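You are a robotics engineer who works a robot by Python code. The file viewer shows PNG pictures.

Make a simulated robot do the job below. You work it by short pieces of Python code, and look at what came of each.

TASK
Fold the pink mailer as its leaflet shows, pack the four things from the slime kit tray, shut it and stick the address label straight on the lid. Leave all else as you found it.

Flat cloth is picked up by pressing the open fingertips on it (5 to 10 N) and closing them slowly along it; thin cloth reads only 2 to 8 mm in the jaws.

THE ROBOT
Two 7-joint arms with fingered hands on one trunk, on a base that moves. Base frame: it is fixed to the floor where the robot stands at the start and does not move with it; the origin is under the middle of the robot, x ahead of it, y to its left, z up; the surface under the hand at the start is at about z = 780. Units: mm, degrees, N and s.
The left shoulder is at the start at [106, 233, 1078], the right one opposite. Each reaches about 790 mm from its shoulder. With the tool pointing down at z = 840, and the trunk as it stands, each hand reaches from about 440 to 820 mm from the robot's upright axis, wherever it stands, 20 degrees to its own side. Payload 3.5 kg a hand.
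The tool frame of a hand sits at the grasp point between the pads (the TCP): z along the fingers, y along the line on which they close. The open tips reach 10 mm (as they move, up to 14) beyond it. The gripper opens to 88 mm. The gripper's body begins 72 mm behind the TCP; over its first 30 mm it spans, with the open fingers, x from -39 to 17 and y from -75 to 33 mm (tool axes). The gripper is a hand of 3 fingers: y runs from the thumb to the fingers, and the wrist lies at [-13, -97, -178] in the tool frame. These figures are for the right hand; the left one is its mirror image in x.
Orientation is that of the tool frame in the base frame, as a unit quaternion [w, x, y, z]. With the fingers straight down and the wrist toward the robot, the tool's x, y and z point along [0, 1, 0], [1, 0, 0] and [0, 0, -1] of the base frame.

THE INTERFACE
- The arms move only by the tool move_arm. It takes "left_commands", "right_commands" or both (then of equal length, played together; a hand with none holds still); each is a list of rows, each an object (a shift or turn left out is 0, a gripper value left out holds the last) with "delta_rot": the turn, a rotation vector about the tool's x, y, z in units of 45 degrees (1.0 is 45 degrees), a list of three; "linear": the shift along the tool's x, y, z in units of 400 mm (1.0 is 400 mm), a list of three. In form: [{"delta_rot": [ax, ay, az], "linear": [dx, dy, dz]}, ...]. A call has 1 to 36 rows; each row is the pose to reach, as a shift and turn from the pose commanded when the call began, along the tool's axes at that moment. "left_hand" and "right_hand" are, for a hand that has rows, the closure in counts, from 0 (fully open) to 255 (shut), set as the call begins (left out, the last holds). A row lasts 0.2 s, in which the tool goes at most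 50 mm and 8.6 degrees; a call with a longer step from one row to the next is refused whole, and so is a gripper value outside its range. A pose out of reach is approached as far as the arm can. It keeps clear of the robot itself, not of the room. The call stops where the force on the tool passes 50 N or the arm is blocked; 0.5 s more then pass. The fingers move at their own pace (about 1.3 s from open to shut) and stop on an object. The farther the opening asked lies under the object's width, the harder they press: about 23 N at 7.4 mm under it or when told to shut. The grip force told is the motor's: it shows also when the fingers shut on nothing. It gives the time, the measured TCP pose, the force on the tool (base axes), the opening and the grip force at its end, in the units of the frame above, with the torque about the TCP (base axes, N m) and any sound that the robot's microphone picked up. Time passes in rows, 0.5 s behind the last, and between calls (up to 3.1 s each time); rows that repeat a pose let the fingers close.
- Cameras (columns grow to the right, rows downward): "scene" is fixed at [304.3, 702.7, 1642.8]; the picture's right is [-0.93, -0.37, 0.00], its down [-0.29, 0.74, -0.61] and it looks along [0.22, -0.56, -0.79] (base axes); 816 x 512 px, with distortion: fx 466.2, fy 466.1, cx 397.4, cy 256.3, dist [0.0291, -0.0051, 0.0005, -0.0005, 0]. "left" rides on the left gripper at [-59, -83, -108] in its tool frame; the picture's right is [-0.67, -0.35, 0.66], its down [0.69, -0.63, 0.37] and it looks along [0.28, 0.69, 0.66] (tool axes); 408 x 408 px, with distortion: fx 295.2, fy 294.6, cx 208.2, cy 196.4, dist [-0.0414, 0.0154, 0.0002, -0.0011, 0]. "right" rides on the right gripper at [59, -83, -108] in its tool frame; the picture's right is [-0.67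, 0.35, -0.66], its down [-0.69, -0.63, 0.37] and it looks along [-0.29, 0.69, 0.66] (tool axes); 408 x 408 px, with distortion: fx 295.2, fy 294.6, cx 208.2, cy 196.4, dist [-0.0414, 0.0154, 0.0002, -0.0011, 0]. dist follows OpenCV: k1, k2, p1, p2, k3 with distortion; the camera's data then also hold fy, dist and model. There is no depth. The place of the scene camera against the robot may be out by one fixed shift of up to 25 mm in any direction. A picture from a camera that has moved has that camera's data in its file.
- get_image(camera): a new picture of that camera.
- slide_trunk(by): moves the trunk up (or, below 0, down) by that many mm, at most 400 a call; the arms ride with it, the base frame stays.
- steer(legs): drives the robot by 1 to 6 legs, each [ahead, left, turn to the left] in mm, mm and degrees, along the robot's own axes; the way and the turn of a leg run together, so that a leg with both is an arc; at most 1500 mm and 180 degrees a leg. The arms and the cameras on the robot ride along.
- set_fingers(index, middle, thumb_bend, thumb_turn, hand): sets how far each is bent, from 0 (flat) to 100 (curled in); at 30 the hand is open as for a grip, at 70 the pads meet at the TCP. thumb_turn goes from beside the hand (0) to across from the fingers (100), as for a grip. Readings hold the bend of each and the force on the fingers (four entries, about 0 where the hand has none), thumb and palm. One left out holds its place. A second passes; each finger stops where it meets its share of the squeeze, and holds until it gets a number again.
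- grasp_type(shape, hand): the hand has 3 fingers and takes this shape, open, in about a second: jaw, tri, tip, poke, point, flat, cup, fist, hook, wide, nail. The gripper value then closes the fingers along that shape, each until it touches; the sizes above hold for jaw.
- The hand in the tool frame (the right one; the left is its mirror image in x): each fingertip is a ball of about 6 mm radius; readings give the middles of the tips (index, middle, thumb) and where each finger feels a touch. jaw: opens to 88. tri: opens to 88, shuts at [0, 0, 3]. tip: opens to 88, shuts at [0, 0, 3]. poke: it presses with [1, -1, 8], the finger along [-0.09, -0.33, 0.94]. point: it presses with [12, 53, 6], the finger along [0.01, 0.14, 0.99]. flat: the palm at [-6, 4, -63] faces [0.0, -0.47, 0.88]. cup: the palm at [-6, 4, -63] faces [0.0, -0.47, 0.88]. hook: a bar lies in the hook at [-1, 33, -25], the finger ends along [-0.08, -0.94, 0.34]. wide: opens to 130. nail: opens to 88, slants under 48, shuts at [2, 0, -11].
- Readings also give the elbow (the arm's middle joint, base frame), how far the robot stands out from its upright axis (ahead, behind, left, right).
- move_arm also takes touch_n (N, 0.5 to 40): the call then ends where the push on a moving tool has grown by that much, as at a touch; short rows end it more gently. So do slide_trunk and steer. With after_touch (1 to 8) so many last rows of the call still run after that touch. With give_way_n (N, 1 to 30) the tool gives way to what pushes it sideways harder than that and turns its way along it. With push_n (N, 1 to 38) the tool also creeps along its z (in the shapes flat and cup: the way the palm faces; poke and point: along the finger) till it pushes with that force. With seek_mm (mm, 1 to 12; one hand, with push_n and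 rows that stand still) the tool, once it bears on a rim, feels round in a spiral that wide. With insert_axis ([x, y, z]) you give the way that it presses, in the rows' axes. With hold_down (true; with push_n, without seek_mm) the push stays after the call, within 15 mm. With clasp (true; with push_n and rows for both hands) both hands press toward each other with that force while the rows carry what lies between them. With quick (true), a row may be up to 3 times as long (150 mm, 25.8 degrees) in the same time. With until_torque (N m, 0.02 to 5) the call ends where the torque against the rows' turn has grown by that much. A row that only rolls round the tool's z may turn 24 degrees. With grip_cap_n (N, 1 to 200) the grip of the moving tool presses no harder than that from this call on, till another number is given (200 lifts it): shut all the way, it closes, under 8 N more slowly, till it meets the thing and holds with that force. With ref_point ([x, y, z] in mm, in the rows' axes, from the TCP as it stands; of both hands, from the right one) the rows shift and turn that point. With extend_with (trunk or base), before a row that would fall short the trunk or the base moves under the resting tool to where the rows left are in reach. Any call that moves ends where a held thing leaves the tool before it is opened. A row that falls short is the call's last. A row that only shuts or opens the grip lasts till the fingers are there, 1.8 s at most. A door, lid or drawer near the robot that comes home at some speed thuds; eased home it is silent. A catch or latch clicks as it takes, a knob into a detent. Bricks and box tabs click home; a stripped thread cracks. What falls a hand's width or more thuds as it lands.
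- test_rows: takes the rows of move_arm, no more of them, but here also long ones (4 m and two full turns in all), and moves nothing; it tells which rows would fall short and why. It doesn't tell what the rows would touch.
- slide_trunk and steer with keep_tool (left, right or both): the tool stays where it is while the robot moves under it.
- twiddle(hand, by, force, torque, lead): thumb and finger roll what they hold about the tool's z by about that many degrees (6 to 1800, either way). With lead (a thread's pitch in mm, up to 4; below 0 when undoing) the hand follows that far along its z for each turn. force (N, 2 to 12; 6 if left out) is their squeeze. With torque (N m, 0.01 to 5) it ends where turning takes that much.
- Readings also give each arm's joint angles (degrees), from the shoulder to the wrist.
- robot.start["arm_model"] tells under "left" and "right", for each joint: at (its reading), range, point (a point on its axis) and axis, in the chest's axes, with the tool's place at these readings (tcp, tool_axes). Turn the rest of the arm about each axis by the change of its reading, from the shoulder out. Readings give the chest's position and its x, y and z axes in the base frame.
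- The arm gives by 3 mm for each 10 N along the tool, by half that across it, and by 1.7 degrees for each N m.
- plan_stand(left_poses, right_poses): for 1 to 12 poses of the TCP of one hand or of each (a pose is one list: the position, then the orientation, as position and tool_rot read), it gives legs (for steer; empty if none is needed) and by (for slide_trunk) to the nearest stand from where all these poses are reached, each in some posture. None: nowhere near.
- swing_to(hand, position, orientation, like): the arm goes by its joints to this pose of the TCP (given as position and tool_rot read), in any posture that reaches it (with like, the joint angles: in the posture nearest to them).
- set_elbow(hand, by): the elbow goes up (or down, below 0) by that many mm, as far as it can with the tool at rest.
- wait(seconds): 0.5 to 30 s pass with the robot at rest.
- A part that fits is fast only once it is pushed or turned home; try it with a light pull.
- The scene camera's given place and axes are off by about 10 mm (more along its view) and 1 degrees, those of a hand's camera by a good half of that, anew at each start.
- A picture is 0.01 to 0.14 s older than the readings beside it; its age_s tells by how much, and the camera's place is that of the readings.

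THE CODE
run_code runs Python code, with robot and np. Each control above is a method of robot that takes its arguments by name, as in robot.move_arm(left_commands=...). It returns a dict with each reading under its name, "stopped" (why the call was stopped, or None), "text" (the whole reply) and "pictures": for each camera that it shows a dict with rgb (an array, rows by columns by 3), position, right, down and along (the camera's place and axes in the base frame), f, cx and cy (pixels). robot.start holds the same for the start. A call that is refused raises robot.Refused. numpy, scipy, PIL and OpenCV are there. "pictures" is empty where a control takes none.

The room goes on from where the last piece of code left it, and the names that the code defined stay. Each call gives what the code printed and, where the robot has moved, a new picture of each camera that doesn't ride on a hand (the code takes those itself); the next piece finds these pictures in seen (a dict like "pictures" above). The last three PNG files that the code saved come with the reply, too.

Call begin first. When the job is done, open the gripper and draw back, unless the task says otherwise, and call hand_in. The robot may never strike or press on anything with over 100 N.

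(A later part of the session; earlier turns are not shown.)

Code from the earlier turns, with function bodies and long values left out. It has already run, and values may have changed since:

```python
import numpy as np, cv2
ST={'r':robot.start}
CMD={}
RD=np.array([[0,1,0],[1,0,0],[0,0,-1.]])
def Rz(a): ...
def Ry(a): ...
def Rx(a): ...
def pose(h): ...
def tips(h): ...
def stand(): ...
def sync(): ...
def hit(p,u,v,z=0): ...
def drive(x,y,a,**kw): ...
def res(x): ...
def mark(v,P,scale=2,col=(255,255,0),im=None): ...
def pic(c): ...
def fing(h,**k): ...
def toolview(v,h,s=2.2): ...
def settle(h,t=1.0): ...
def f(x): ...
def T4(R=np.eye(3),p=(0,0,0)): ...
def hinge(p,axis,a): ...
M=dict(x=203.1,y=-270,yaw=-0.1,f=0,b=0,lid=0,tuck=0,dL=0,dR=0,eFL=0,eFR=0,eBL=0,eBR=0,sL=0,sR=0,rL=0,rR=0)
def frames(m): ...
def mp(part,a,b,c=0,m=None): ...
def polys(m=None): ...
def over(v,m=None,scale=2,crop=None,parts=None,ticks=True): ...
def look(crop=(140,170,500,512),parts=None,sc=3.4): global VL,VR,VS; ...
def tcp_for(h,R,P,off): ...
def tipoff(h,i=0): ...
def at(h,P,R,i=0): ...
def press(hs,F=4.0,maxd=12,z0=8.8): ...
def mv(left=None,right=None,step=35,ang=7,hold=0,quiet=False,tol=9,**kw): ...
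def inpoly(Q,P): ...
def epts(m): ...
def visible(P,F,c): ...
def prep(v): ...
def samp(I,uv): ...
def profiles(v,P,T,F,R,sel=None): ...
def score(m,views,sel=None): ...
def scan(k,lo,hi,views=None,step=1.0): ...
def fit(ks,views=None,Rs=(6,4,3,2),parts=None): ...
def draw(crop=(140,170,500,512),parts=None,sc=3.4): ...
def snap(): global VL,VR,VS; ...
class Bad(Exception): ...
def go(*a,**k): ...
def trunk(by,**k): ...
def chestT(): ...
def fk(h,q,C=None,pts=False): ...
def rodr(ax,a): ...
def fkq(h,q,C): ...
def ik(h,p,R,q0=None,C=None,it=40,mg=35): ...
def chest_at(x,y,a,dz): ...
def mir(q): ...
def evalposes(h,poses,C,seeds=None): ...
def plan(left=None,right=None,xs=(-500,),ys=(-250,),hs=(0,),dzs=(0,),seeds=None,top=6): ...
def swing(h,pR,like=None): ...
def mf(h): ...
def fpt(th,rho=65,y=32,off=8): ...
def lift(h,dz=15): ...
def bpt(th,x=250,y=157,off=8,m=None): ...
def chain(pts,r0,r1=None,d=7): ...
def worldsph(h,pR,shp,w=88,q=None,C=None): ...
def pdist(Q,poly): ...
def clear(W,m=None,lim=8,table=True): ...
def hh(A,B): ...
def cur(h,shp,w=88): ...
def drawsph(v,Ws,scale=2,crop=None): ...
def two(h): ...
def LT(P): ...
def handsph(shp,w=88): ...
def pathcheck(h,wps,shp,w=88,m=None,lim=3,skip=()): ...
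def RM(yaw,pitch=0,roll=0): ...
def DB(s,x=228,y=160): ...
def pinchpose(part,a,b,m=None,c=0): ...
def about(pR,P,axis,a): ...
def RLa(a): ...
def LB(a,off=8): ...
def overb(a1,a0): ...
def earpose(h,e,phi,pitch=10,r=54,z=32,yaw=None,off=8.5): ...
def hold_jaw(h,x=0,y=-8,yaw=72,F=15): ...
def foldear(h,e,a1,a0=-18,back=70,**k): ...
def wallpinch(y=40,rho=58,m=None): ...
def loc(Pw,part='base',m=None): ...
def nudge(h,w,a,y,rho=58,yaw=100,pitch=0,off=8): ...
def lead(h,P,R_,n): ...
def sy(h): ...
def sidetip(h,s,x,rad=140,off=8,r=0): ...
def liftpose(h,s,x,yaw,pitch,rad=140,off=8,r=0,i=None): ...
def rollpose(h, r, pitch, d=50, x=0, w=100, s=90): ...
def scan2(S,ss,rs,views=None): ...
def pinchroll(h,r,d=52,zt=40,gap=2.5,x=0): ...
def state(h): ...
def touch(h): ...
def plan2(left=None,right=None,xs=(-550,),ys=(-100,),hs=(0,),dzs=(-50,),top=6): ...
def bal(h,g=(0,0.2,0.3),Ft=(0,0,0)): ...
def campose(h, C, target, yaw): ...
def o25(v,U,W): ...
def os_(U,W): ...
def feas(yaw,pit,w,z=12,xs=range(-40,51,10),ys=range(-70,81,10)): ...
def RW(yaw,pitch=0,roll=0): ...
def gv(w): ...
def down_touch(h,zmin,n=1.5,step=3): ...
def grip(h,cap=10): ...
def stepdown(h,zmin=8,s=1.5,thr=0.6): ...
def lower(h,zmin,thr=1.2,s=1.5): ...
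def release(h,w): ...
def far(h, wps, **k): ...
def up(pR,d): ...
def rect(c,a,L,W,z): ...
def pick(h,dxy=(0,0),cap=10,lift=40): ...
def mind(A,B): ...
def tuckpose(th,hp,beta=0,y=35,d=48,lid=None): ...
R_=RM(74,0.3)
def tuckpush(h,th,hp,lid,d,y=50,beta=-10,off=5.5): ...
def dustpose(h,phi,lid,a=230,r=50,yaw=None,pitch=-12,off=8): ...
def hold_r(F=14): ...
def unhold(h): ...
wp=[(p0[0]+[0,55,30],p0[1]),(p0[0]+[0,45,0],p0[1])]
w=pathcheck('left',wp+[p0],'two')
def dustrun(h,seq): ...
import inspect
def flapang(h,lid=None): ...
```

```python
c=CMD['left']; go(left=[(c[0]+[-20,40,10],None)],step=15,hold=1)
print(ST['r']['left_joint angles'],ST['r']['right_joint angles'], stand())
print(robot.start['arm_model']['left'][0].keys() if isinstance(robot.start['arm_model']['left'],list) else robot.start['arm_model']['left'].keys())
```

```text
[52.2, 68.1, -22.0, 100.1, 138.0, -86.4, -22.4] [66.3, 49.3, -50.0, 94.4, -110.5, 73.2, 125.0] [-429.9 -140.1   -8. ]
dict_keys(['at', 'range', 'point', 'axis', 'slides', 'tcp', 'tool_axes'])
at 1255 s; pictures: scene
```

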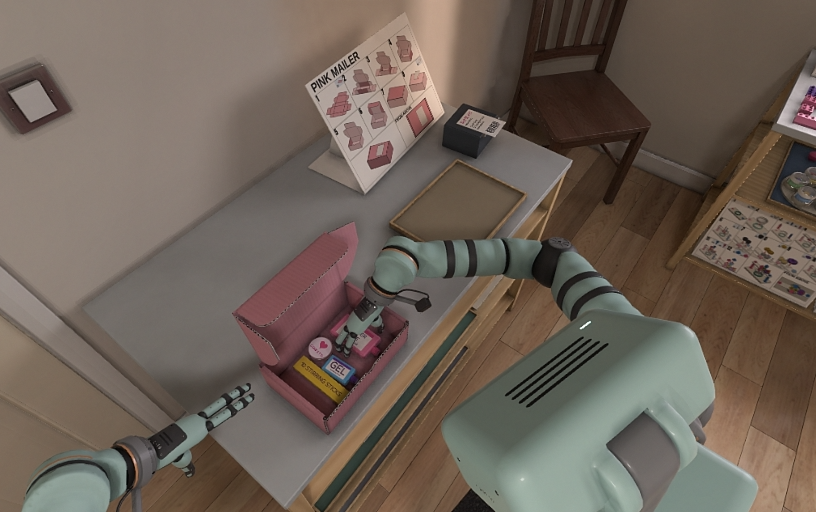

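```python
unhold('right')
print(robot.start['arm_model']['left']['range'],robot.start['arm_model']['right']['range'])
Lh=[(mp('base',-12,27,12),RM(-68)),(mp('base',-30,27,110),RM(-68)),(mp('base',-110,27,140),RM(-68))]
Rp=[dustpose('right',phi,l)[0] for phi,l in [(-15,-8),(0,-8),(20,0),(45,11),(70,11),(100,1),(132,-12)]]
for p_ in Rp: print(np.round(p_[0]))
o=plan2(Lh,Rp,xs=(-430,-470),ys=(-250,-300,-350,-400,-450),hs=(-10,0,10,20),dzs=(0,-60),top=10)
```

```text
path right margin 12 {}
[[-66.0, 170.0], [-23.0, 147.0], [-147.0, 147.0], [2.0, 144.0], [-164.0, 164.0], [-164.0, 164.0], [-172.0, 172.0]] [[-66.0, 170.0], [-23.0, 147.0], [-147.0, 147.0], [2.0, 144.0], [-164.0, 164.0], [-164.0, 164.0], [-172.0, 172.0]]
[ 224. -437.  145.]
[ 212. -441.  147.]
[ 182. -442.  149.]
[ 146. -434.  143.]
[ 127. -419.  141.]
[ 122. -393.  150.]
[ 139. -364.  158.]
37 (-470, -300, 20, -60) {'left': (41, [89, 21, -52, 76, 104, -81, 0], [99, 35, -50, 103, 116, -89, 27]), 'right': (37, [81, 74, -38, 57, -91, 115, 70], [61, 85, -22, 102, -84, 76, 129])}
37 (-430, -250, 20, 0) {'left': (37, [79, 14, -56, 75, 93, -74, 1], [88, 27, -54, 107, 102, -85, 31]), 'right': (37, [62, 77, -34, 63, -85, 108, 66], [38, 92, -18, 107, -73, 63, 120])}
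35 (-470, -350, 20, -60) {'left': (39, [86, 27, -50, 78, 108, -83, -3], [95, 42, -47, 105, 121, -90, 22]), 'right': (35, [83, 70, -39, 60, -91, 109, 78], [69, 78, -27, 102, -93, 77, 137])}
34 (-430, -300, 20, 0) {'left': (34, [76, 20, -54, 79, 97, -76, -3], [85, 34, -52, 110, 107, -86, 26]), 'right': (35, [65, 73, -35, 67, -85, 103, 75], [48, 83, -24, 109, -85, 64, 132])}
32 (-470, -400, 20, 0) {'left': (42, [76, 25, -47, 67, 107, -81, -20], [80, 43, -46, 102, 117, -89, 8]), 'right': (32, [80, 58, -44, 52, -91, 101, 77], [67, 65, -36, 96, -102, 70, 139])}
32 (-430, -250, 20, -60) {'left': (35, [89, 19, -56, 85, 98, -79, 12], [102, 30, -52, 109, 111, -88, 38]), 'right': (32, [67, 84, -29, 69, -85, 114, 70], [9, 115, 11, 107, -43, 56, 110])}
32 (-470, -350, 20, 0) {'left': (42, [78, 20, -50, 66, 103, -79, -15], [83, 37, -49, 102, 112, -87, 14]), 'right': (32, [77, 63, -43, 52, -90, 105, 71], [61, 71, -31, 98, -95, 70, 133])}
31 (-470, -250, 20, -60) {'left': (38, [92, 15, -54, 72, 101, -79, 3], [102, 27, -52, 99, 112, -88, 31]), 'right': (31, [80, 77, -39, 51, -94, 122, 59], [51, 93, -17, 100, -74, 75, 119])}
31 (-430, -350, 20, 0) {'left': (32, [74, 26, -51, 81, 101, -78, -7], [81, 42, -49, 112, 111, -86, 20]), 'right': (31, [68, 69, -36, 70, -87, 98, 82], [57, 75, -29, 109, -95, 66, 141])}
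31 (-430, -300, 20, -60) {'left': (31, [86, 26, -54, 89, 102, -81, 9], [98, 38, -50, 113, 115, -88, 34]), 'right': (32, [70, 80, -30, 73, -85, 108, 80], [55, 93, -19, 112, -78, 68, 134])}
at 1260 s; pictures: scene
```

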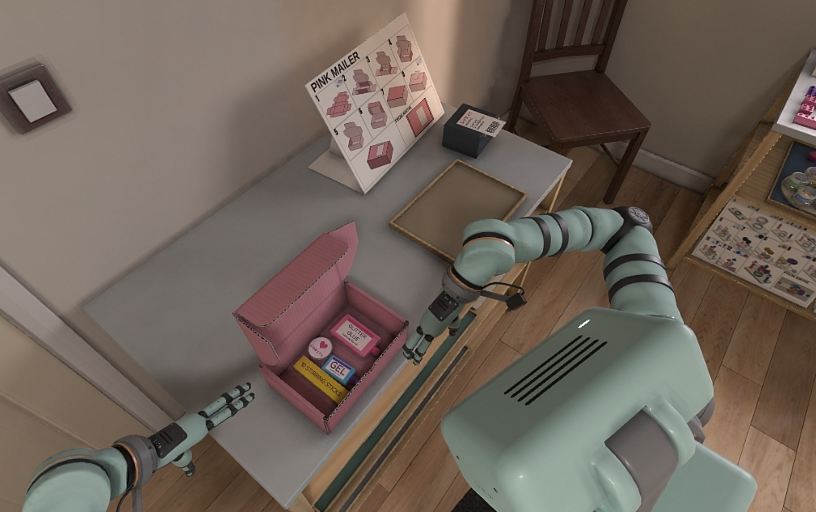

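```python
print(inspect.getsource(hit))
snap()
print('leaflet base',hit(VS,(364,194),0),hit(VS,(308,167),0),hit(VS,(445,113),0))
c=CMD['left']; wp=[(c[0]+[-90,10,20],None),(np.array([-70,-40,185.]),RM(-68))]
print(c[0]); w=pathcheck('left',wp,'two'); assert not w
far('left',wp,left_hand=0)
fing('right',index=0,middle=0,thumb_bend=32,thumb_turn=100)
drive(-450,-300,15)
settle('right',1.0); print(pose('left')[0],pose('right')[0]); state('left')
```

```text
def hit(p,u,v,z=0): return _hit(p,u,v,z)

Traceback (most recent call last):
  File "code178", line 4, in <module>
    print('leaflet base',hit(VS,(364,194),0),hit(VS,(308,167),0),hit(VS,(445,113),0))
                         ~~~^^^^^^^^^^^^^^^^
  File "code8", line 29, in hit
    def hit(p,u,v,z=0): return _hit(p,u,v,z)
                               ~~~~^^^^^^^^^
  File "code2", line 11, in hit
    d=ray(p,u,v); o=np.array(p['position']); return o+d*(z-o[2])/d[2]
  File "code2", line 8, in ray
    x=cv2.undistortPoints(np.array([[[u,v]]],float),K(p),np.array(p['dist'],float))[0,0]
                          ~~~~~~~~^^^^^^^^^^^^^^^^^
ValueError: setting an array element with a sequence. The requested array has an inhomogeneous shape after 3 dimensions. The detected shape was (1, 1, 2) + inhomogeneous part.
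at 1260 s; pictures: none, as the robot has not moved
```

```python
print('leaflet base',hit(VS,364,194,0),hit(VS,308,167,0),hit(VS,445,113,0))
c=CMD['left']; wp=[(c[0]+[-90,10,20],None),(np.array([-70,-40,185.]),RM(-68))]
print(c[0]); w=pathcheck('left',wp,'two'); assert not w
far('left',wp,left_hand=0)
fing('right',index=0,middle=0,thumb_bend=32,thumb_turn=100)
drive(-450,-300,15)
settle('right',1.0); print(pose('left')[0],pose('right')[0]); state('left')
```

```text
leaflet base [ 364.6 -631.1    0. ] [ 553. -615.    0.] [  394.9 -1048.3     0. ]
[110.5   9.  131.1]
path left margin -28 {}
  ! left off target by 21.4 mm 4.9 deg
t 1261.6 stopped: None ['left hand out of reach, approached as far as the arm can: row 7 (row 7: joint 4 at its end (1 is at the shoulder); short by 22.0 mm and 5.0 degrees)', "left joints allow a turn about the tool's z of: [70.0, 0.0]"]
  left [-52.1 -30.4 178. ] F [-0.5  0.5 -0.7] w 85.9 ff [0.0, 0.0, 0.0, 0.1, 0.0, 0.1] j [51, 83, -12, 144, 122, -79, 34]
Traceback (most recent call last):
  File "code179", line 5, in <module>
    far('left',wp,left_hand=0)
    ~~~^^^^^^^^^^^^^^^^^^^^^^^
  File "code140", line 10, in far
    r=mv(**{h:wps},hold=2,tol=30,quiet=None,**k); assert not r['bad']
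                                                         ^^^^^^^^^^^^
AssertionError
at 1262 s; pictures: scene
```

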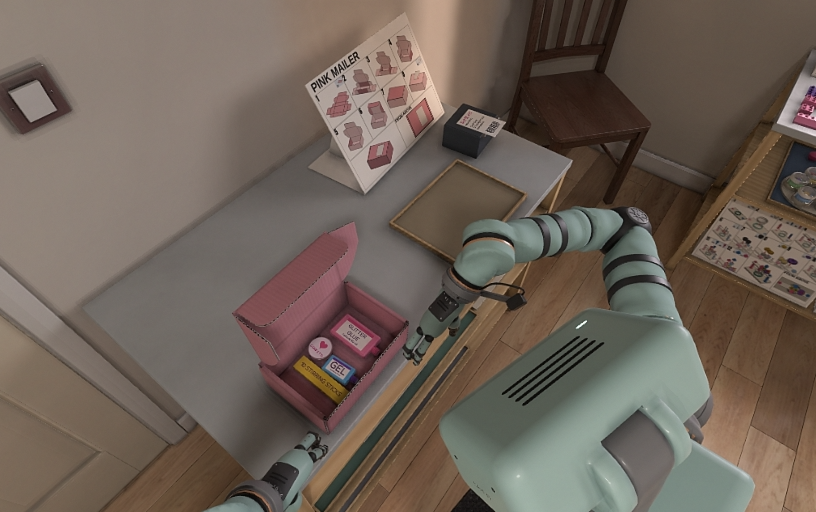

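```python
sync()
fing('right',index=0,middle=0,thumb_bend=32,thumb_turn=100)
drive(-450,-300,15)
settle('right',1.0); print(pose('left')[0],pose('right')[0]); state('left')
snap(); fit('x y yaw lid tuck dL'); draw(crop=(170,150,530,492))
```

```text
right bend [10.0, 7.0, 33.0, 98.0] tips [[8.7, 71.1, -9.6], [-8.9, 82.1, -11.4], [-0.2, -48.2, 1.8]] ff [0.0, 0.0, 0.0, 0.0, 0.0, 0.0] None
stand [-451.8 -296.4   15.1] None
right fingers [0.0, 0.0, 32.0, 99.0] [[10.3, 81.9, -20.9], [-9.1, 88.9, -15.8], [-0.2, -48.2, 1.8]] 117.3
[-144.6  -47.9  178.3] [ -41.2 -321.1  145.1]
  tips [[-210.1, 158.0, 175.9], [-200.7, 167.0, 175.5], [-272.5, 237.8, 173.9]] ff [0.1, 0.0, 0.0, 0.0, 0.1, 0.0] F [-0.1 -0.2 -0. ] w 85.9 []
fit {'x': (97.0, 0.1), 'y': (-243.7, 0.1), 'yaw': (0.8, 0.1), 'lid': (-7.8, 0.1), 'tuck': (88.2, 0.3), 'dL': (96.4, 0.5)} n 1287 med 0.22
at 1266 s; pictures: scene, a.png, b.png
```

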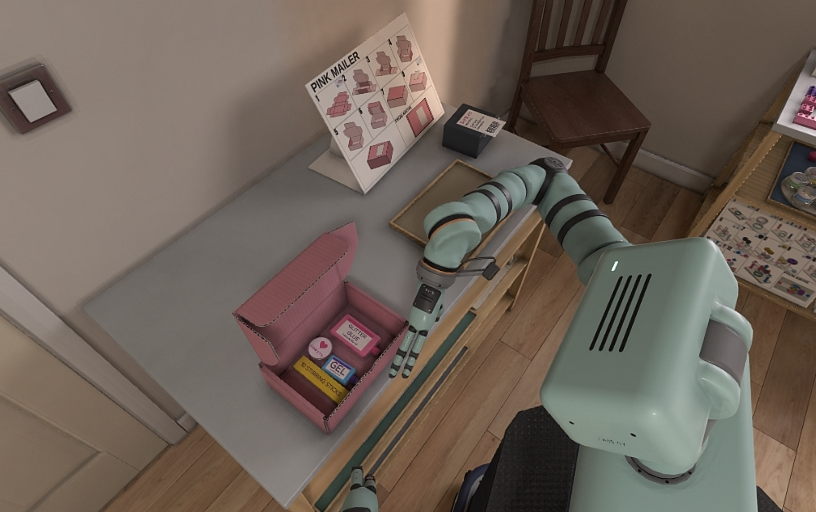

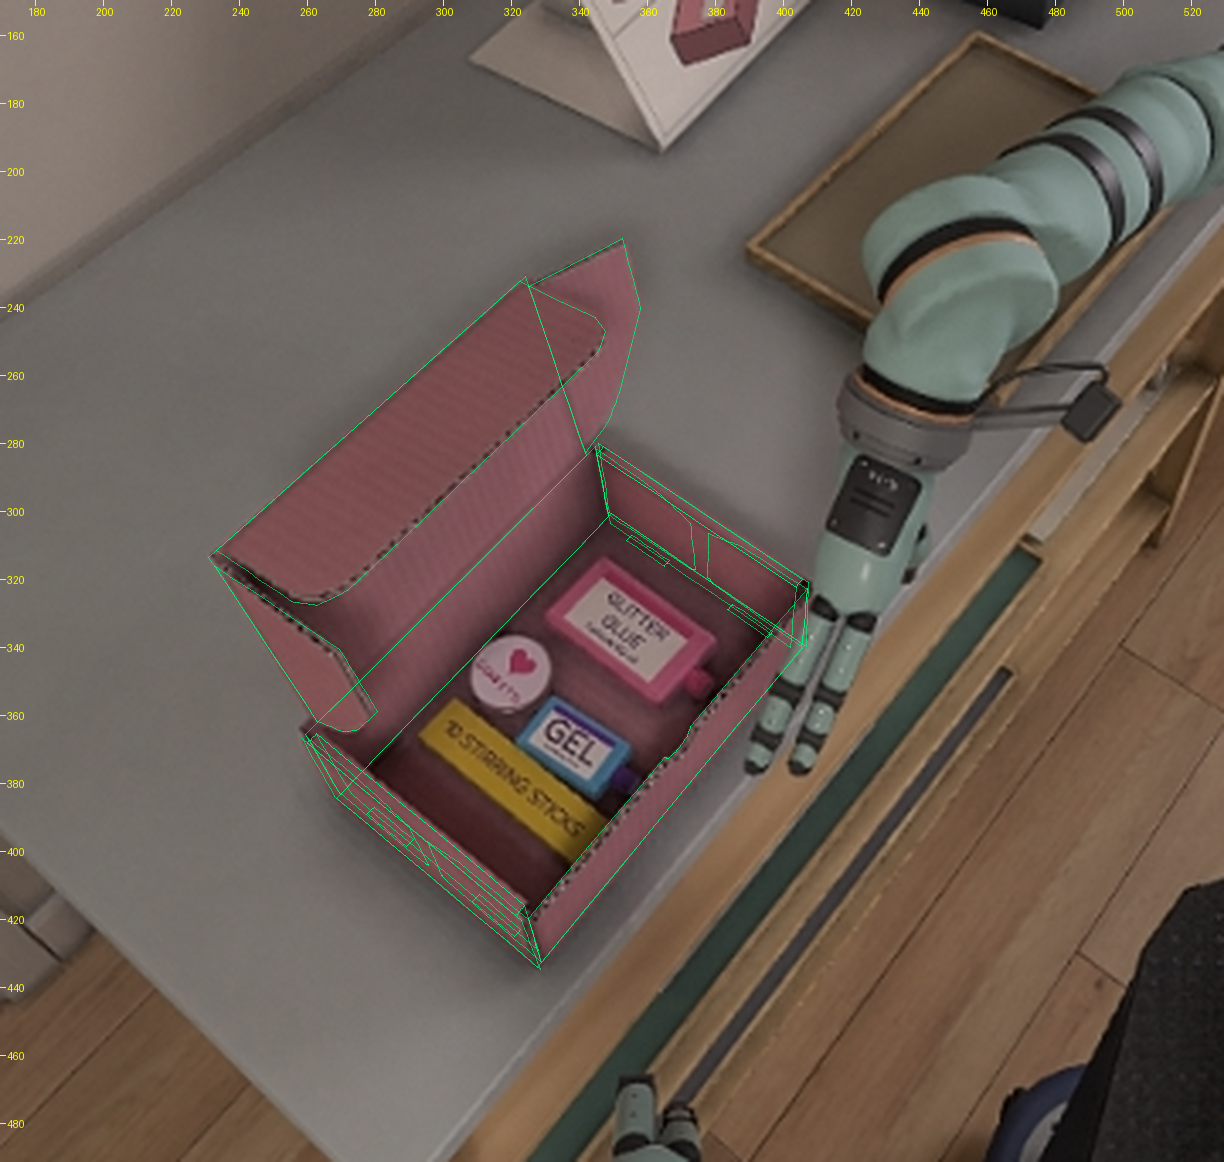

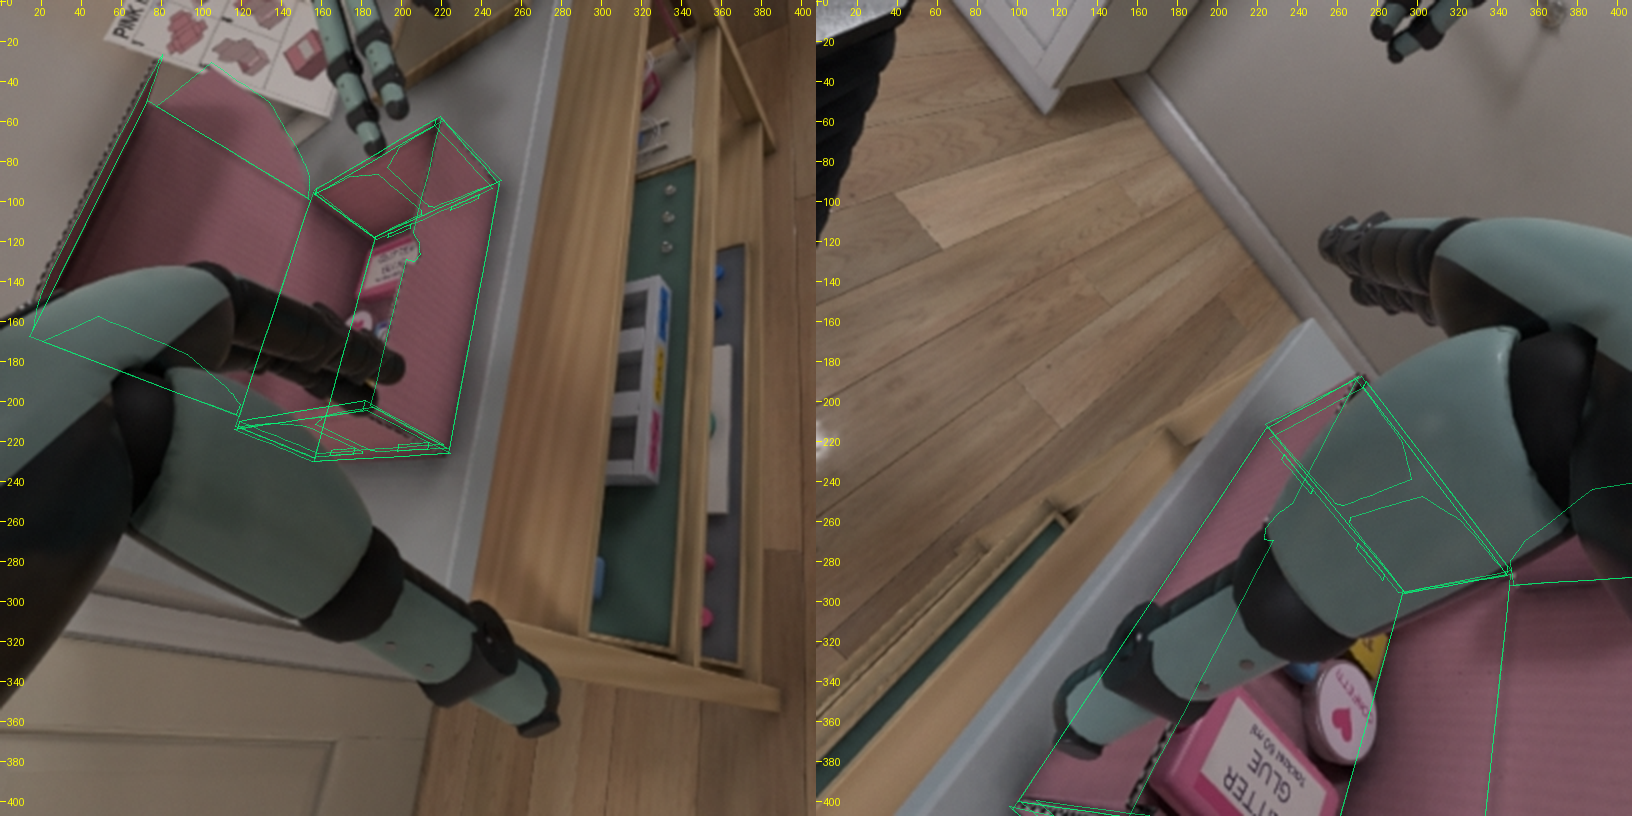

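```python
P0=dustpose('right',-18,-8)[0]; print(P0[0])
wp=[(np.array([20,-520,165.]),P0[1]),(np.array([P0[0][0]+8,P0[0][1]-45,P0[0][2]+5]),P0[1])]
w=pathcheck('right',wp+[P0],'two',lim=5); assert not w
far('right',wp)
R_=RM(-74,-0.6)
wp=[(mp('base',-130,60,160),R_),(mp('base',-42,28,125),R_)]
wp2=[(mp('base',-28,28,80),R_),(mp('base',-13,27.5,40),R_),(mp('base',-13,27.5,10),R_)]
w=pathcheck('left',wp+wp2,'jaw',w=88,lim=4)
if not [k for k in w if k[1] not in('base',)]:
    far('left',wp); go(left=wp2[:2],step=15,hold=2); state('left')
snap(); draw(crop=(170,150,530,492))
```

```text
[ 237.6 -467.4  112.2]
path right margin 12 {('mid', 'dR'): 3}
Traceback (most recent call last):
  File "code181", line 4, in <module>
    w=pathcheck('right',wp+[P0],'two',lim=5); assert not w
                                                     ^^^^^
AssertionError
at 1266 s; pictures: none, as the robot has not moved
```

```python
P0=dustpose('right',-22,-8)[0]; print(P0[0])
wp=[(np.array([20,-520,165.]),P0[1]),(np.array([P0[0][0]+8,P0[0][1]-45,P0[0][2]+5]),P0[1])]
w=pathcheck('right',wp,'two',lim=8); assert not w
far('right',wp)
R_=RM(-74,-0.6)
wp=[(mp('base',-130,60,160),R_),(mp('base',-42,28,125),R_)]
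wp2=[(mp('base',-28,28,80),R_),(mp('base',-13,27.5,40),R_),(mp('base',-13,27.5,10),R_)]
w=pathcheck('left',wp+wp2,'jaw',w=88,lim=4)
if not [k for k in w if k[1] not in('base','table')]:
    far('left',wp); go(left=wp2[:2],step=15,hold=2); state('left')
snap(); draw(crop=(170,150,530,492))
```

```text
[ 240.6 -465.6  111.7]
path right margin 12 {('mid', 'dR'): 2}
Traceback (most recent call last):
  File "code182", line 4, in <module>
    w=pathcheck('right',wp,'two',lim=8); assert not w
                                                ^^^^^
AssertionError
at 1266 s; pictures: none, as the robot has not moved
```

```python
wp=[(np.array([20,-540,165.]),P0[1]),(np.array([P0[0][0]+5,-545,P0[0][2]+8]),P0[1])]
w=pathcheck('right',wp,'two',lim=15); assert not w
far('right',wp)
R_=RM(-74,-0.6)
wp=[(mp('base',-130,60,160),R_),(mp('base',-42,28,125),R_)]
wp2=[(mp('base',-28,28,80),R_),(mp('base',-13,27.5,40),R_),(mp('base',-13,27.5,10),R_)]
w=pathcheck('left',wp+wp2,'jaw',w=88,lim=4)
if not [k for k in w if k[1] not in('base','table')]:
    far('left',wp); go(left=wp2[:2],step=15,hold=2); state('left')
snap(); draw(crop=(170,150,530,492))
```

```text
path right margin 1 {}
t 1269.8 stopped: None ['right hand out of reach, approached as far as the arm can: row 14 (row 14: the arm is stretched; short by 4.0 mm and 0.0 degrees)', "right joints allow a turn about the tool's z of: [0.0, 0.0]"]
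  right [ 242.9 -546.3  120.4] F [ 0.1  0.4 -0.9] w 117.4 ff [0.0, 0.1, 0.0, 0.0, 0.0, 0.1] j [86, 58, -53, 15, -105, 134, 27]
Traceback (most recent call last):
  File "code183", line 4, in <module>
    far('right',wp)
    ~~~^^^^^^^^^^^^
  File "code140", line 10, in far
    r=mv(**{h:wps},hold=2,tol=30,quiet=None,**k); assert not r['bad']
                                                         ^^^^^^^^^^^^
AssertionError
at 1270 s; pictures: scene
```

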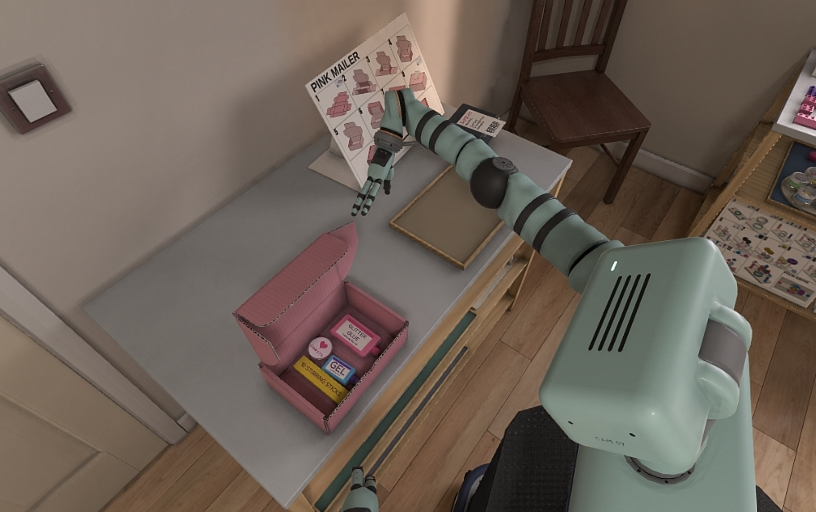

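```python
sync(); trunk(-50,keep_tool='right'); print(pose('right')[0],ST['r']['right_joint angles'],pose('left')[0])
R_=RM(-74,-0.6)
wp=[(mp('base',-150,90,150),R_),(mp('base',-42,28,125),R_)]
wp2=[(mp('base',-28,28,80),R_),(mp('base',-13,27.5,40),R_),(mp('base',-13,27.5,10),R_)]
w=pathcheck('left',wp+wp2,'jaw',w=88,lim=4)
if not [k for k in w if k[1] not in('base','table')]:
    far('left',wp); go(left=wp2[:2],step=15,hold=2); state('left')
snap(); draw(crop=(170,150,530,492))
```

```text
trunk [-96.0, 358.0] [-377.7 -278.4  224.8] [0.9423, -0.0168, -0.3343] None
[ 243.3 -546.   121.2] [85.7, 72.9, -45.5, 41.2, -98.0, 129.5, 45.3] [-131.6  -43.2   97.2]
path left margin 1 {('flange', 'dL'): -1, ('idx', 'base'): 1, ('idx', 'table'): 4, ('mid', 'base'): 0, ('mid', 'table'): 3, ('thumb', 'base'): 0, ('thumb', 'table'): 3}
at 1271 s; pictures: scene, a.png, b.png
```

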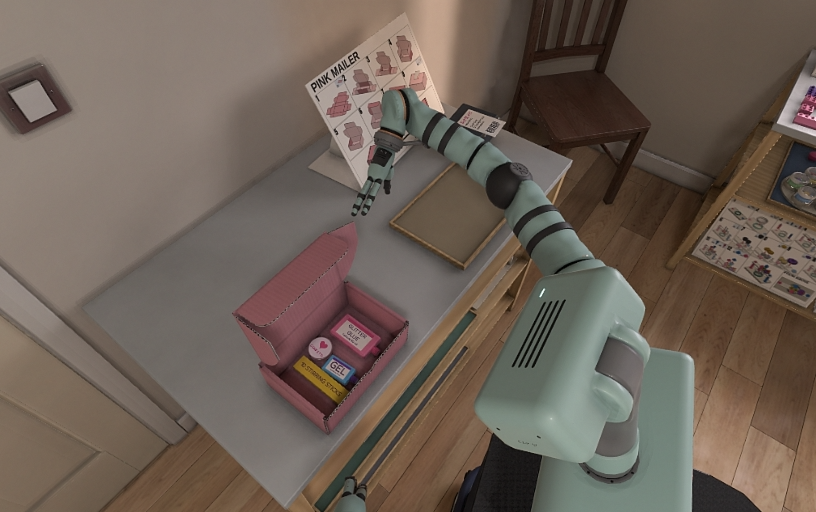

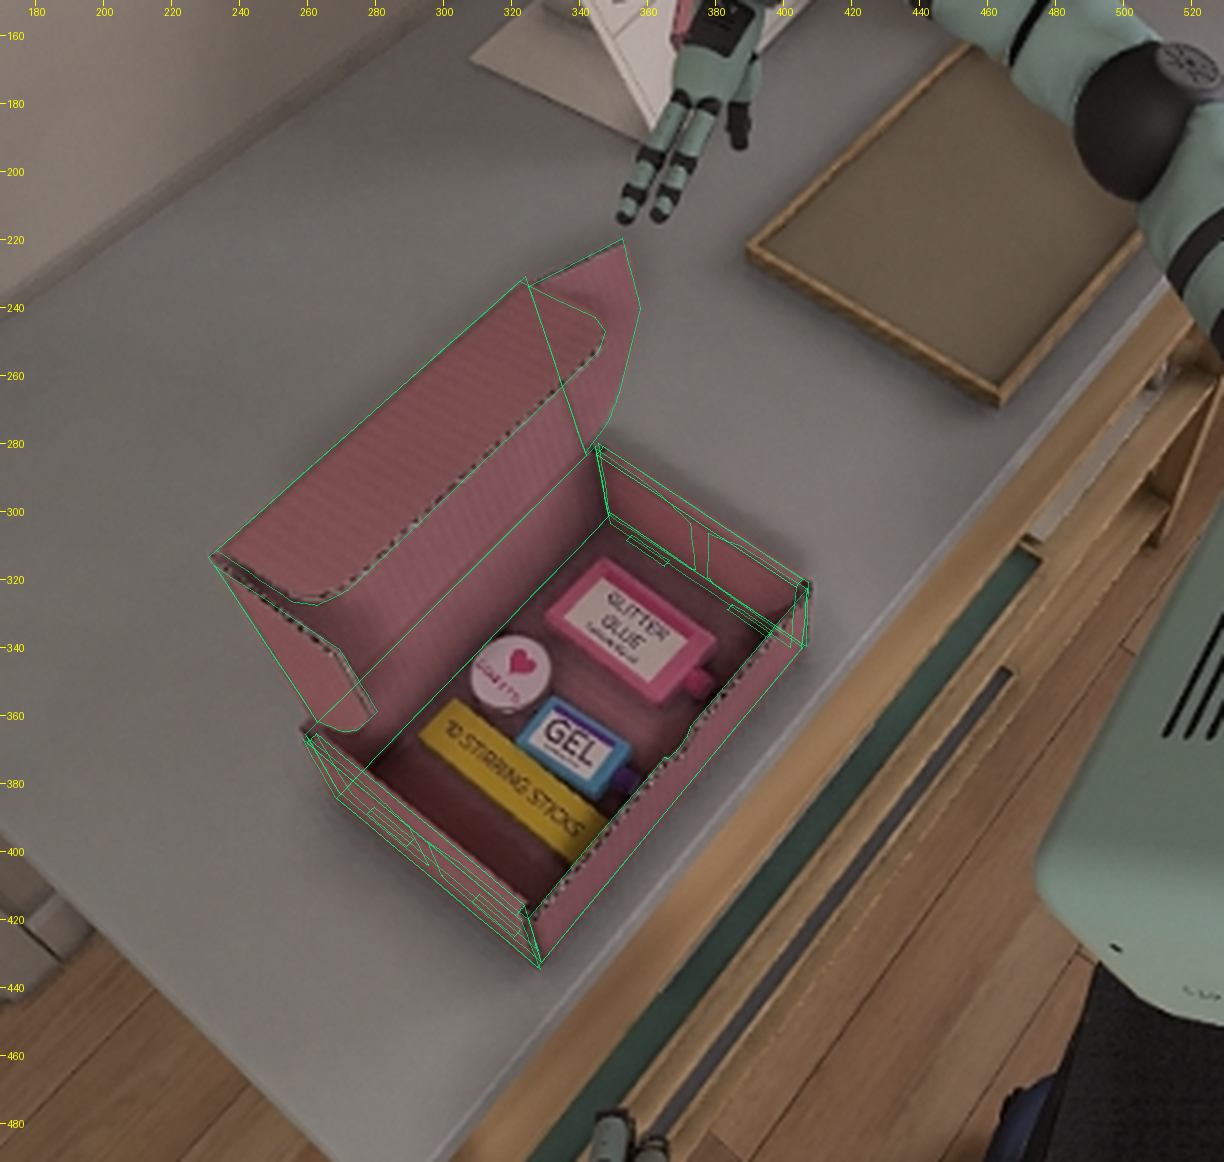

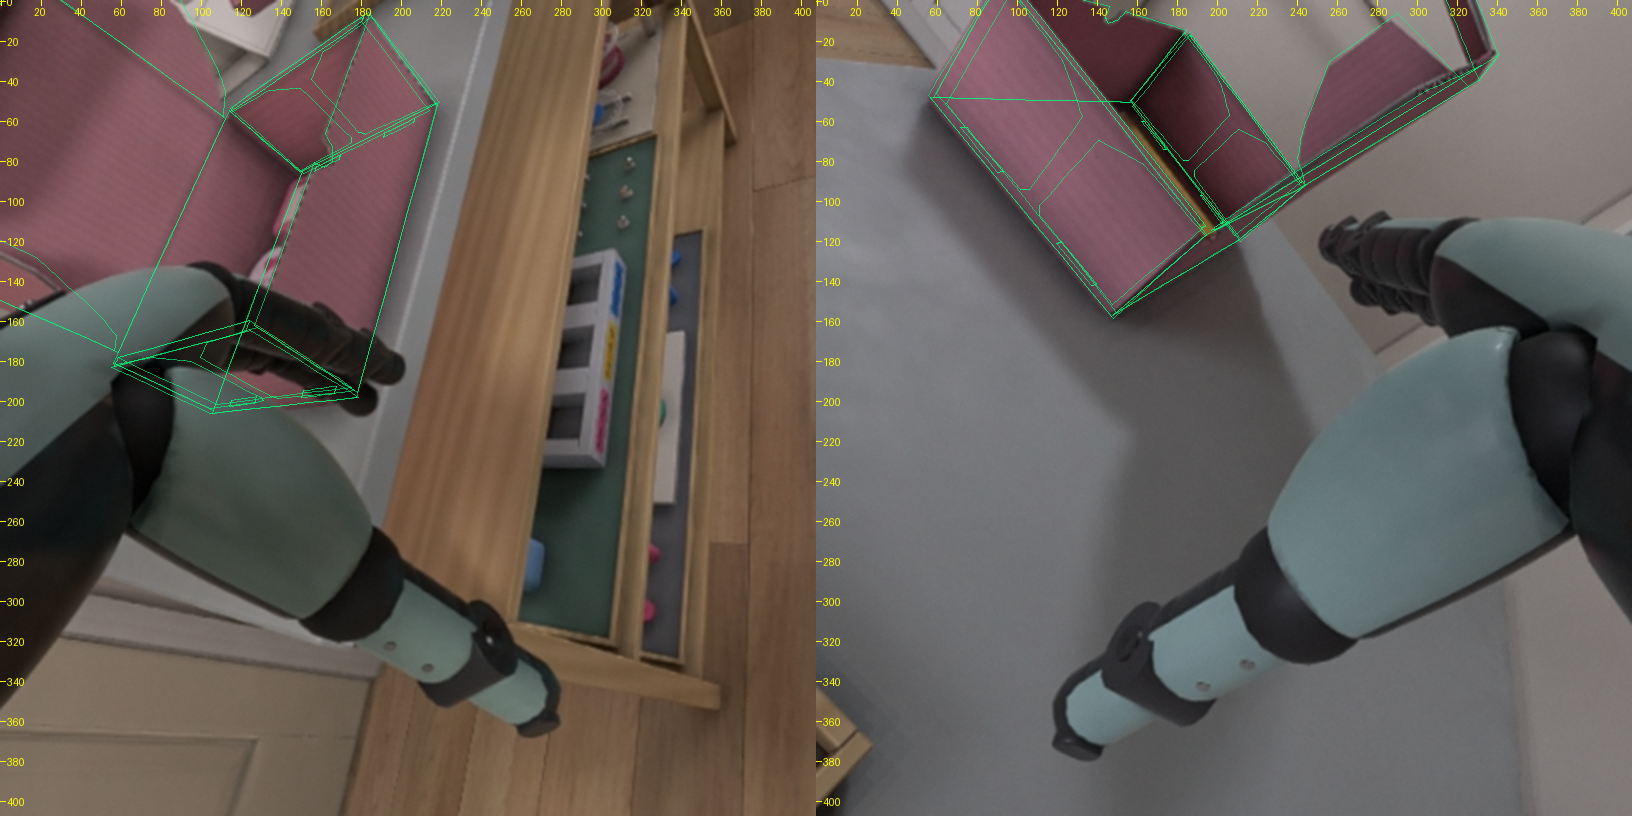

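```python
res=[]
ms=[{**M,'lid':l,'tuck':84,'dL':95,'dR':d} for l,d in ((-8,0),(15,45),(12,75),(-10,133))]
for yaw in (-85,-74,-65):
  for lean in (0,8,14,20):
    for xf in (-15,-5,5,12):
        R_=Rz(M['yaw'])@Ry(-lean)@Rz(yaw)@RD
        # level fingers and thumb
        best=None
        for pt in np.arange(-10,10,0.5):
            R2=R_@Rx(pt); T=np.array([[-5,49,2],[9,50,3],[0,-50,1]])@R2.T
            e=abs(T[:2,2].min()-T[2,2])
            if best is None or e<best[0]: best=(e,R2,T,pt)
        e,R2,T,pt=best
        p_=mp('base',xf,-19.5,7)-np.r_[T[:2,:2].mean(0),T[:,2].min()]
        q,er,mg=ik('left',p_,R2,np.array([89,21,-52,76,104,-81,0.]))
        W=worldsph('left',(p_,R2),'jaw',88,q); cl=[c for m in ms for c in clear(W,m,40,table=False) if c[1]!='base']
        cl.sort(key=lambda c:c[2])
        res.append((cl[0][2],yaw,lean,xf,pt,round(mg-er),np.round(loc(p_+T[2])).tolist(),cl[0]))
res.sort(key=lambda r:-r[0])
for r_ in res[:14]: print(r_)
```

```text
(17, -65, 14, 5, np.float64(5.0), 40, [-40.0, 69.0, 7.0], ('wrist', 'tuck', 17))
(17, -65, 20, 12, np.float64(7.0), 38, [-34.0, 69.0, 7.0], ('flange', 'f', 17))
(15, -74, 20, 5, np.float64(4.0), 40, [-25.0, 75.0, 7.0], ('flange', 'dL', 15))
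(14, -65, 8, -5, np.float64(2.5), 41, [-49.0, 70.0, 7.0], ('flange', 'dL', 14))
(13, -65, 20, 5, np.float64(7.0), 36, [-41.0, 69.0, 7.0], ('thumb', 'f', 13))
(12, -85, 20, -15, np.float64(0.0), 41, [-26.0, 79.0, 7.0], ('thumb', 'f', 12))
(12, -65, 14, 12, np.float64(5.0), 42, [-33.0, 69.0, 7.0], ('flange', 'dL', 12))
(11, -74, 14, -5, np.float64(2.5), 42, [-35.0, 75.0, 7.0], ('flange', 'dL', 11))
(10, -74, 20, -5, np.float64(4.0), 37, [-35.0, 75.0, 7.0], ('thumb', 'f', 10))
(10, -65, 14, -5, np.float64(5.0), 37, [-50.0, 69.0, 7.0], ('thumb', 'f', 10))
(9, -74, 20, 12, np.float64(4.0), 42, [-18.0, 75.0, 7.0], ('flange', 'dL', 9))
(8, -74, 14, -15, np.float64(2.5), 39, [-45.0, 75.0, 7.0], ('thumb', 'f', 8))
(7, -74, 8, -15, np.float64(1.0), 43, [-45.0, 76.0, 7.0], ('flange', 'dL', 7))
(7, -65, 8, -15, np.float64(2.5), 39, [-59.0, 70.0, 7.0], ('thumb', 'f', 7))
at 1271 s; pictures: none, as the robot has not moved
```

```python
RL=Rz(M['yaw'])@Ry(-19)@Rz(-74)@RD@Rx(4)
T=np.array([[-5,49,2],[9,50,3],[0,-50,1]])@RL.T
pL=mp('base',2,-20,7)-np.r_[T[:2,:2].mean(0),T[:,2].min()]
wp=[(mp('base',-150,110,150),RL),(pL+[-30,0,120],RL)]
wp2=[(pL+[-14,0,70],RL),(pL+[-6,0,32],RL),(pL+[0,0,8],RL)]
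w=pathcheck('left',wp+wp2,'jaw',w=88,lim=8)
if not [k for k in w if k[1] not in('base','table')]:
    far('left',wp); go(left=wp2[:2],step=15,hold=2); state('left')
snap(); draw(crop=(170,150,530,492))
```

```text
path left margin 0 {('idx', 'base'): 8, ('thumb', 'base'): 7}
far err [ 2.2 -0.1 -2.5] -> [-1.2 -0.2  1.5]
  tips [[-7.2, -22.5, 35.8], [4.6, -18.3, 39.4], [-30.8, 75.4, 35.9]] ff [0.0, 0.0, 0.1, 0.0, 0.0, 0.0] F [ 0.2  0.3 -0.4] w 85.9 []
at 1277 s; pictures: scene, a.png, b.png
```

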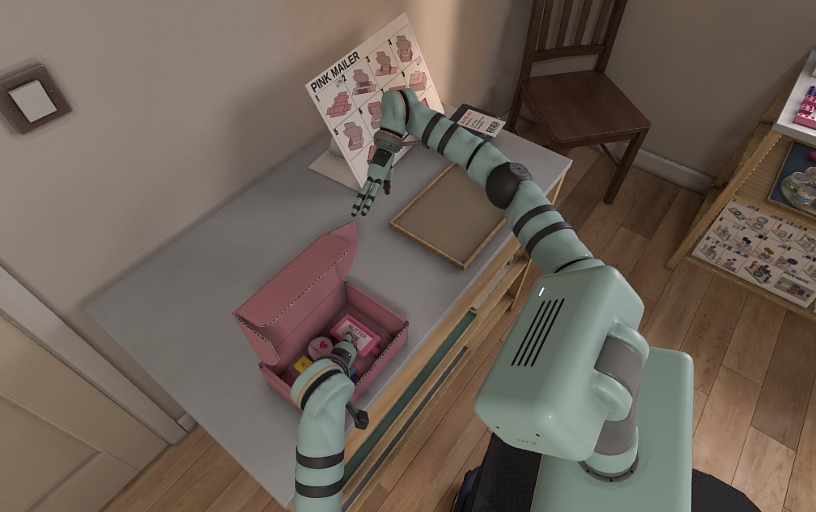

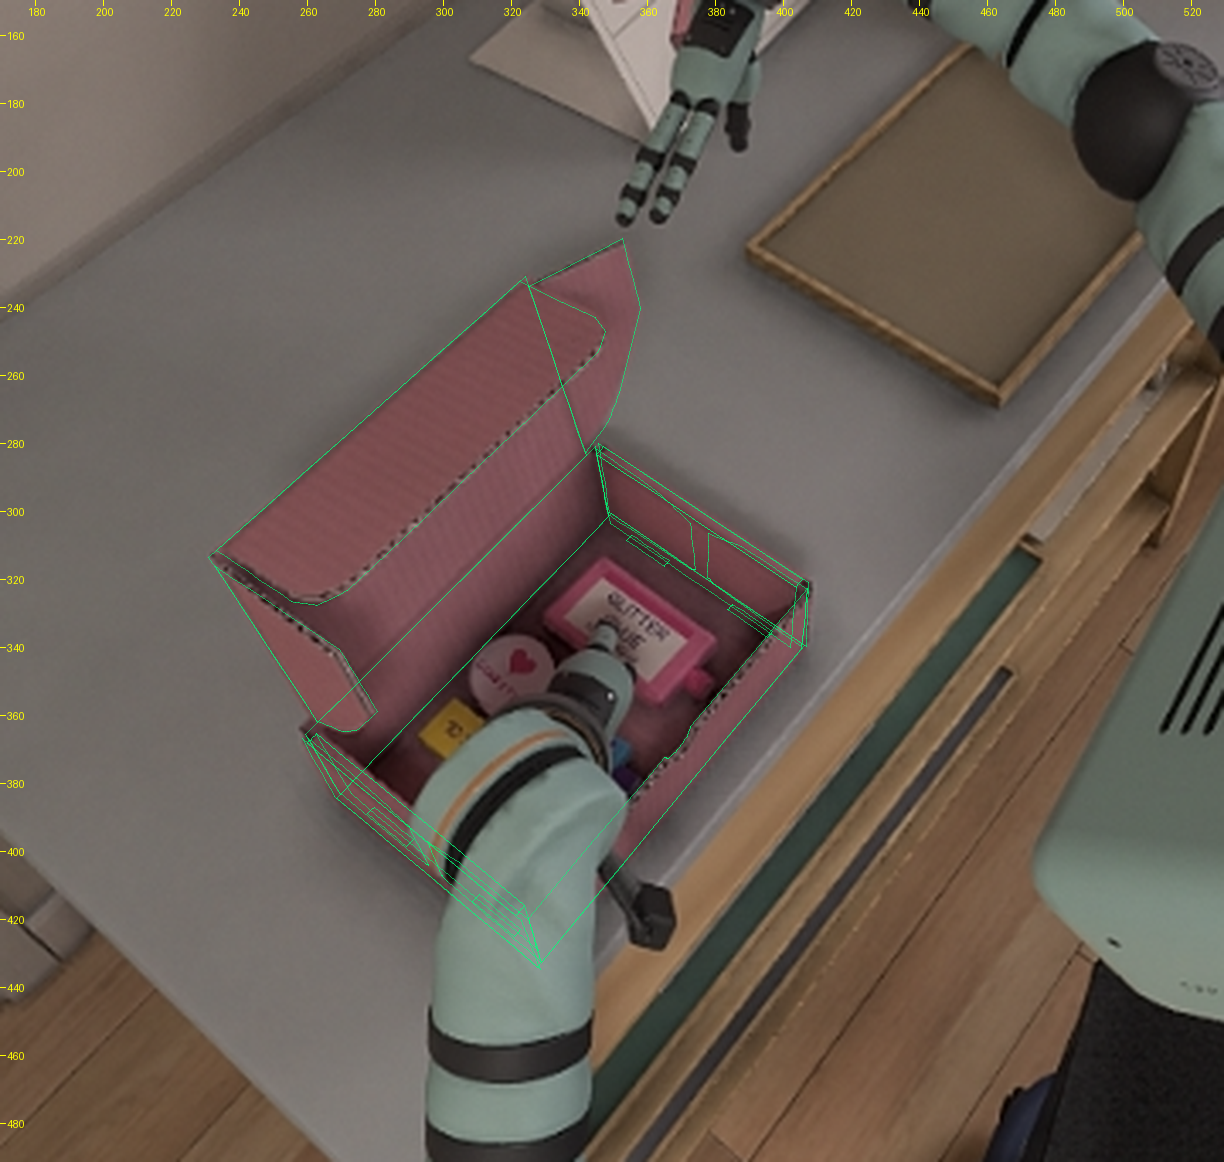

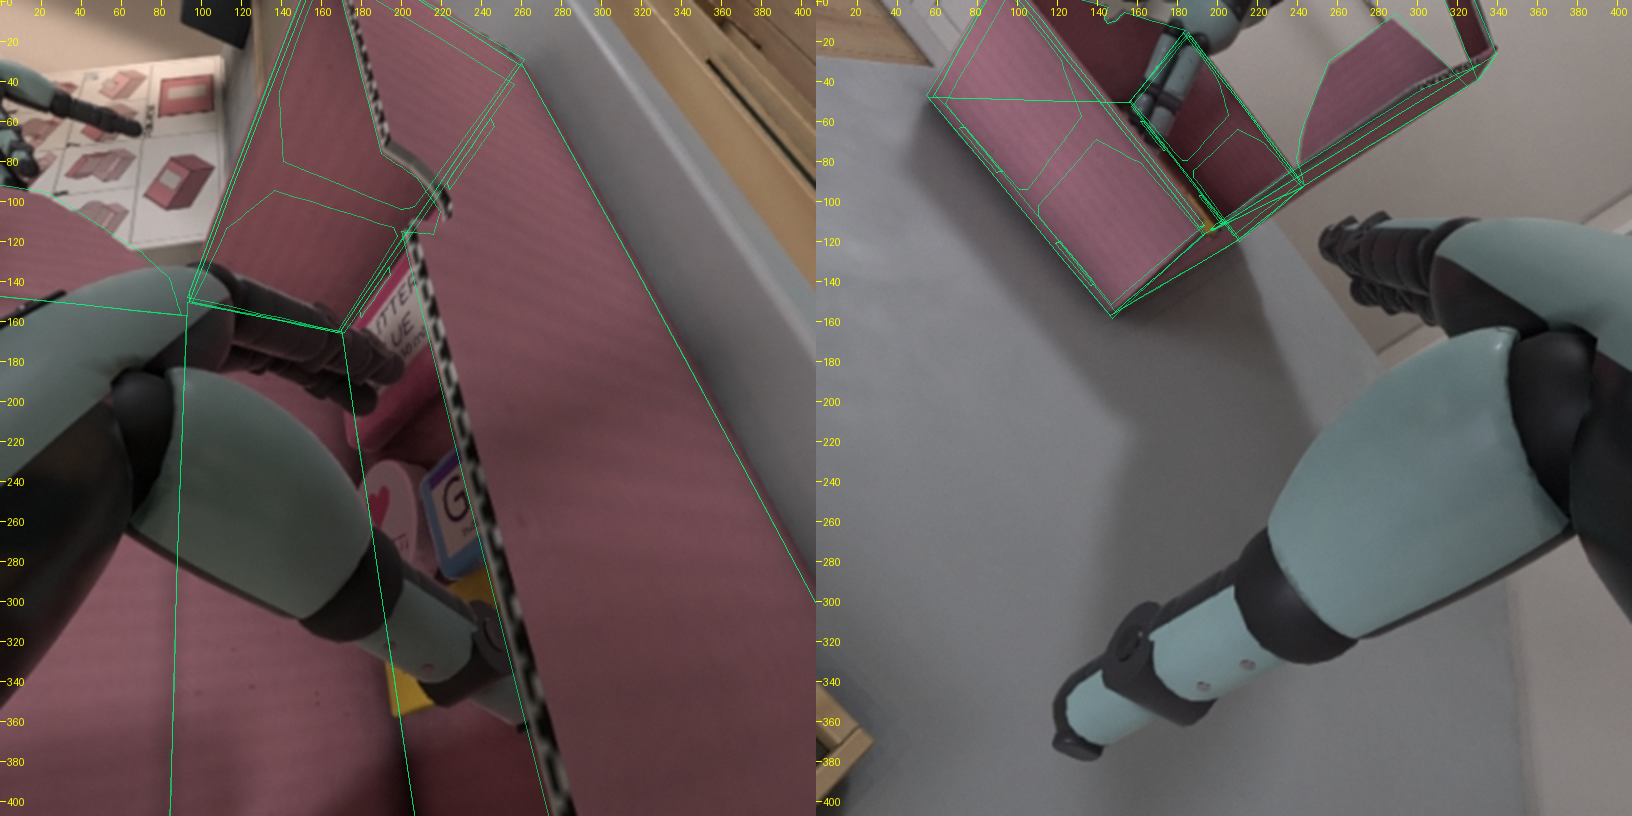

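```python
c=CMD['left'][0]
go(left=(c+[5,0.5,-12],None),step=6,hold=2); state('left')
r=mv(left=(CMD['left'][0]+[0,0,-11],None),step=4,hold=2,touch_n=3,quiet=True); state('left')
press(['left'],F=14,maxd=16); state('left'); touch('left')
go(right=[(np.array([P0[0][0]+3,-500,P0[0][2]+3]),P0[1]),dustpose('right',-20,-8)[0]],step=12,hold=2); state('right')
T=tips('right'); print('tip on flap',[np.round(loc(t,'dR'),1).tolist() for t in T[:2]],ST['r']['right_joint angles'])
snap(); draw(crop=(170,150,530,492))
```

```text
tips [[-4.1, -23.3, 24.0], [7.7, -19.1, 27.6], [-28.1, 74.5, 24.0]] ff [0.1, 0.0, 0.0, 0.0, 0.0, 0.0] F [ 0.2  0.2 -0.4] w 85.9 []
  tips [[-3.0, -22.5, 13.7], [8.7, -18.3, 17.3], [-27.1, 75.3, 13.7]] ff [0.0, 0.1, 0.1, 0.1, 0.0, 0.0] F [0.2 0.1 0.1] w 85.9 []
press left [  81.1 -216.7    9.1] [  93.2 -259.8    7.4] [ 0.2 -2.3 12.3]
  tips [[-4.0, -16.1, 5.6], [8.9, -19.3, 10.5], [-27.0, 73.9, 6.7]] ff [7.7, 0.0, 0.0, 0.0, 4.7, 0.0] F [ 0.1 -1.1 11.8] w 76.6 []
  touch [[-4.3, -20.8, 1.0], None, [-29.8, 77.8, 1.3]] bend [35.0, 30.0, 38.0, 98.0] grip 0.1 tq [-0.14, -0.01, -0.05]
  tips [[114.7, -149.6, 145.4], [132.5, -138.5, 141.9], [145.9, -269.4, 95.7]] ff [0.0, 0.0, 0.0, 0.1, 0.0, 0.0] F [-0.1 -0.   0.1] w 117.8 []
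tip on flap [[227.5, -149.6, -24.4], [226.9, -138.5, -42.4]] [80.0, 69.3, -37.3, 57.2, -93.6, 114.3, 66.7]
at 1287 s; pictures: scene, a.png, b.png
```

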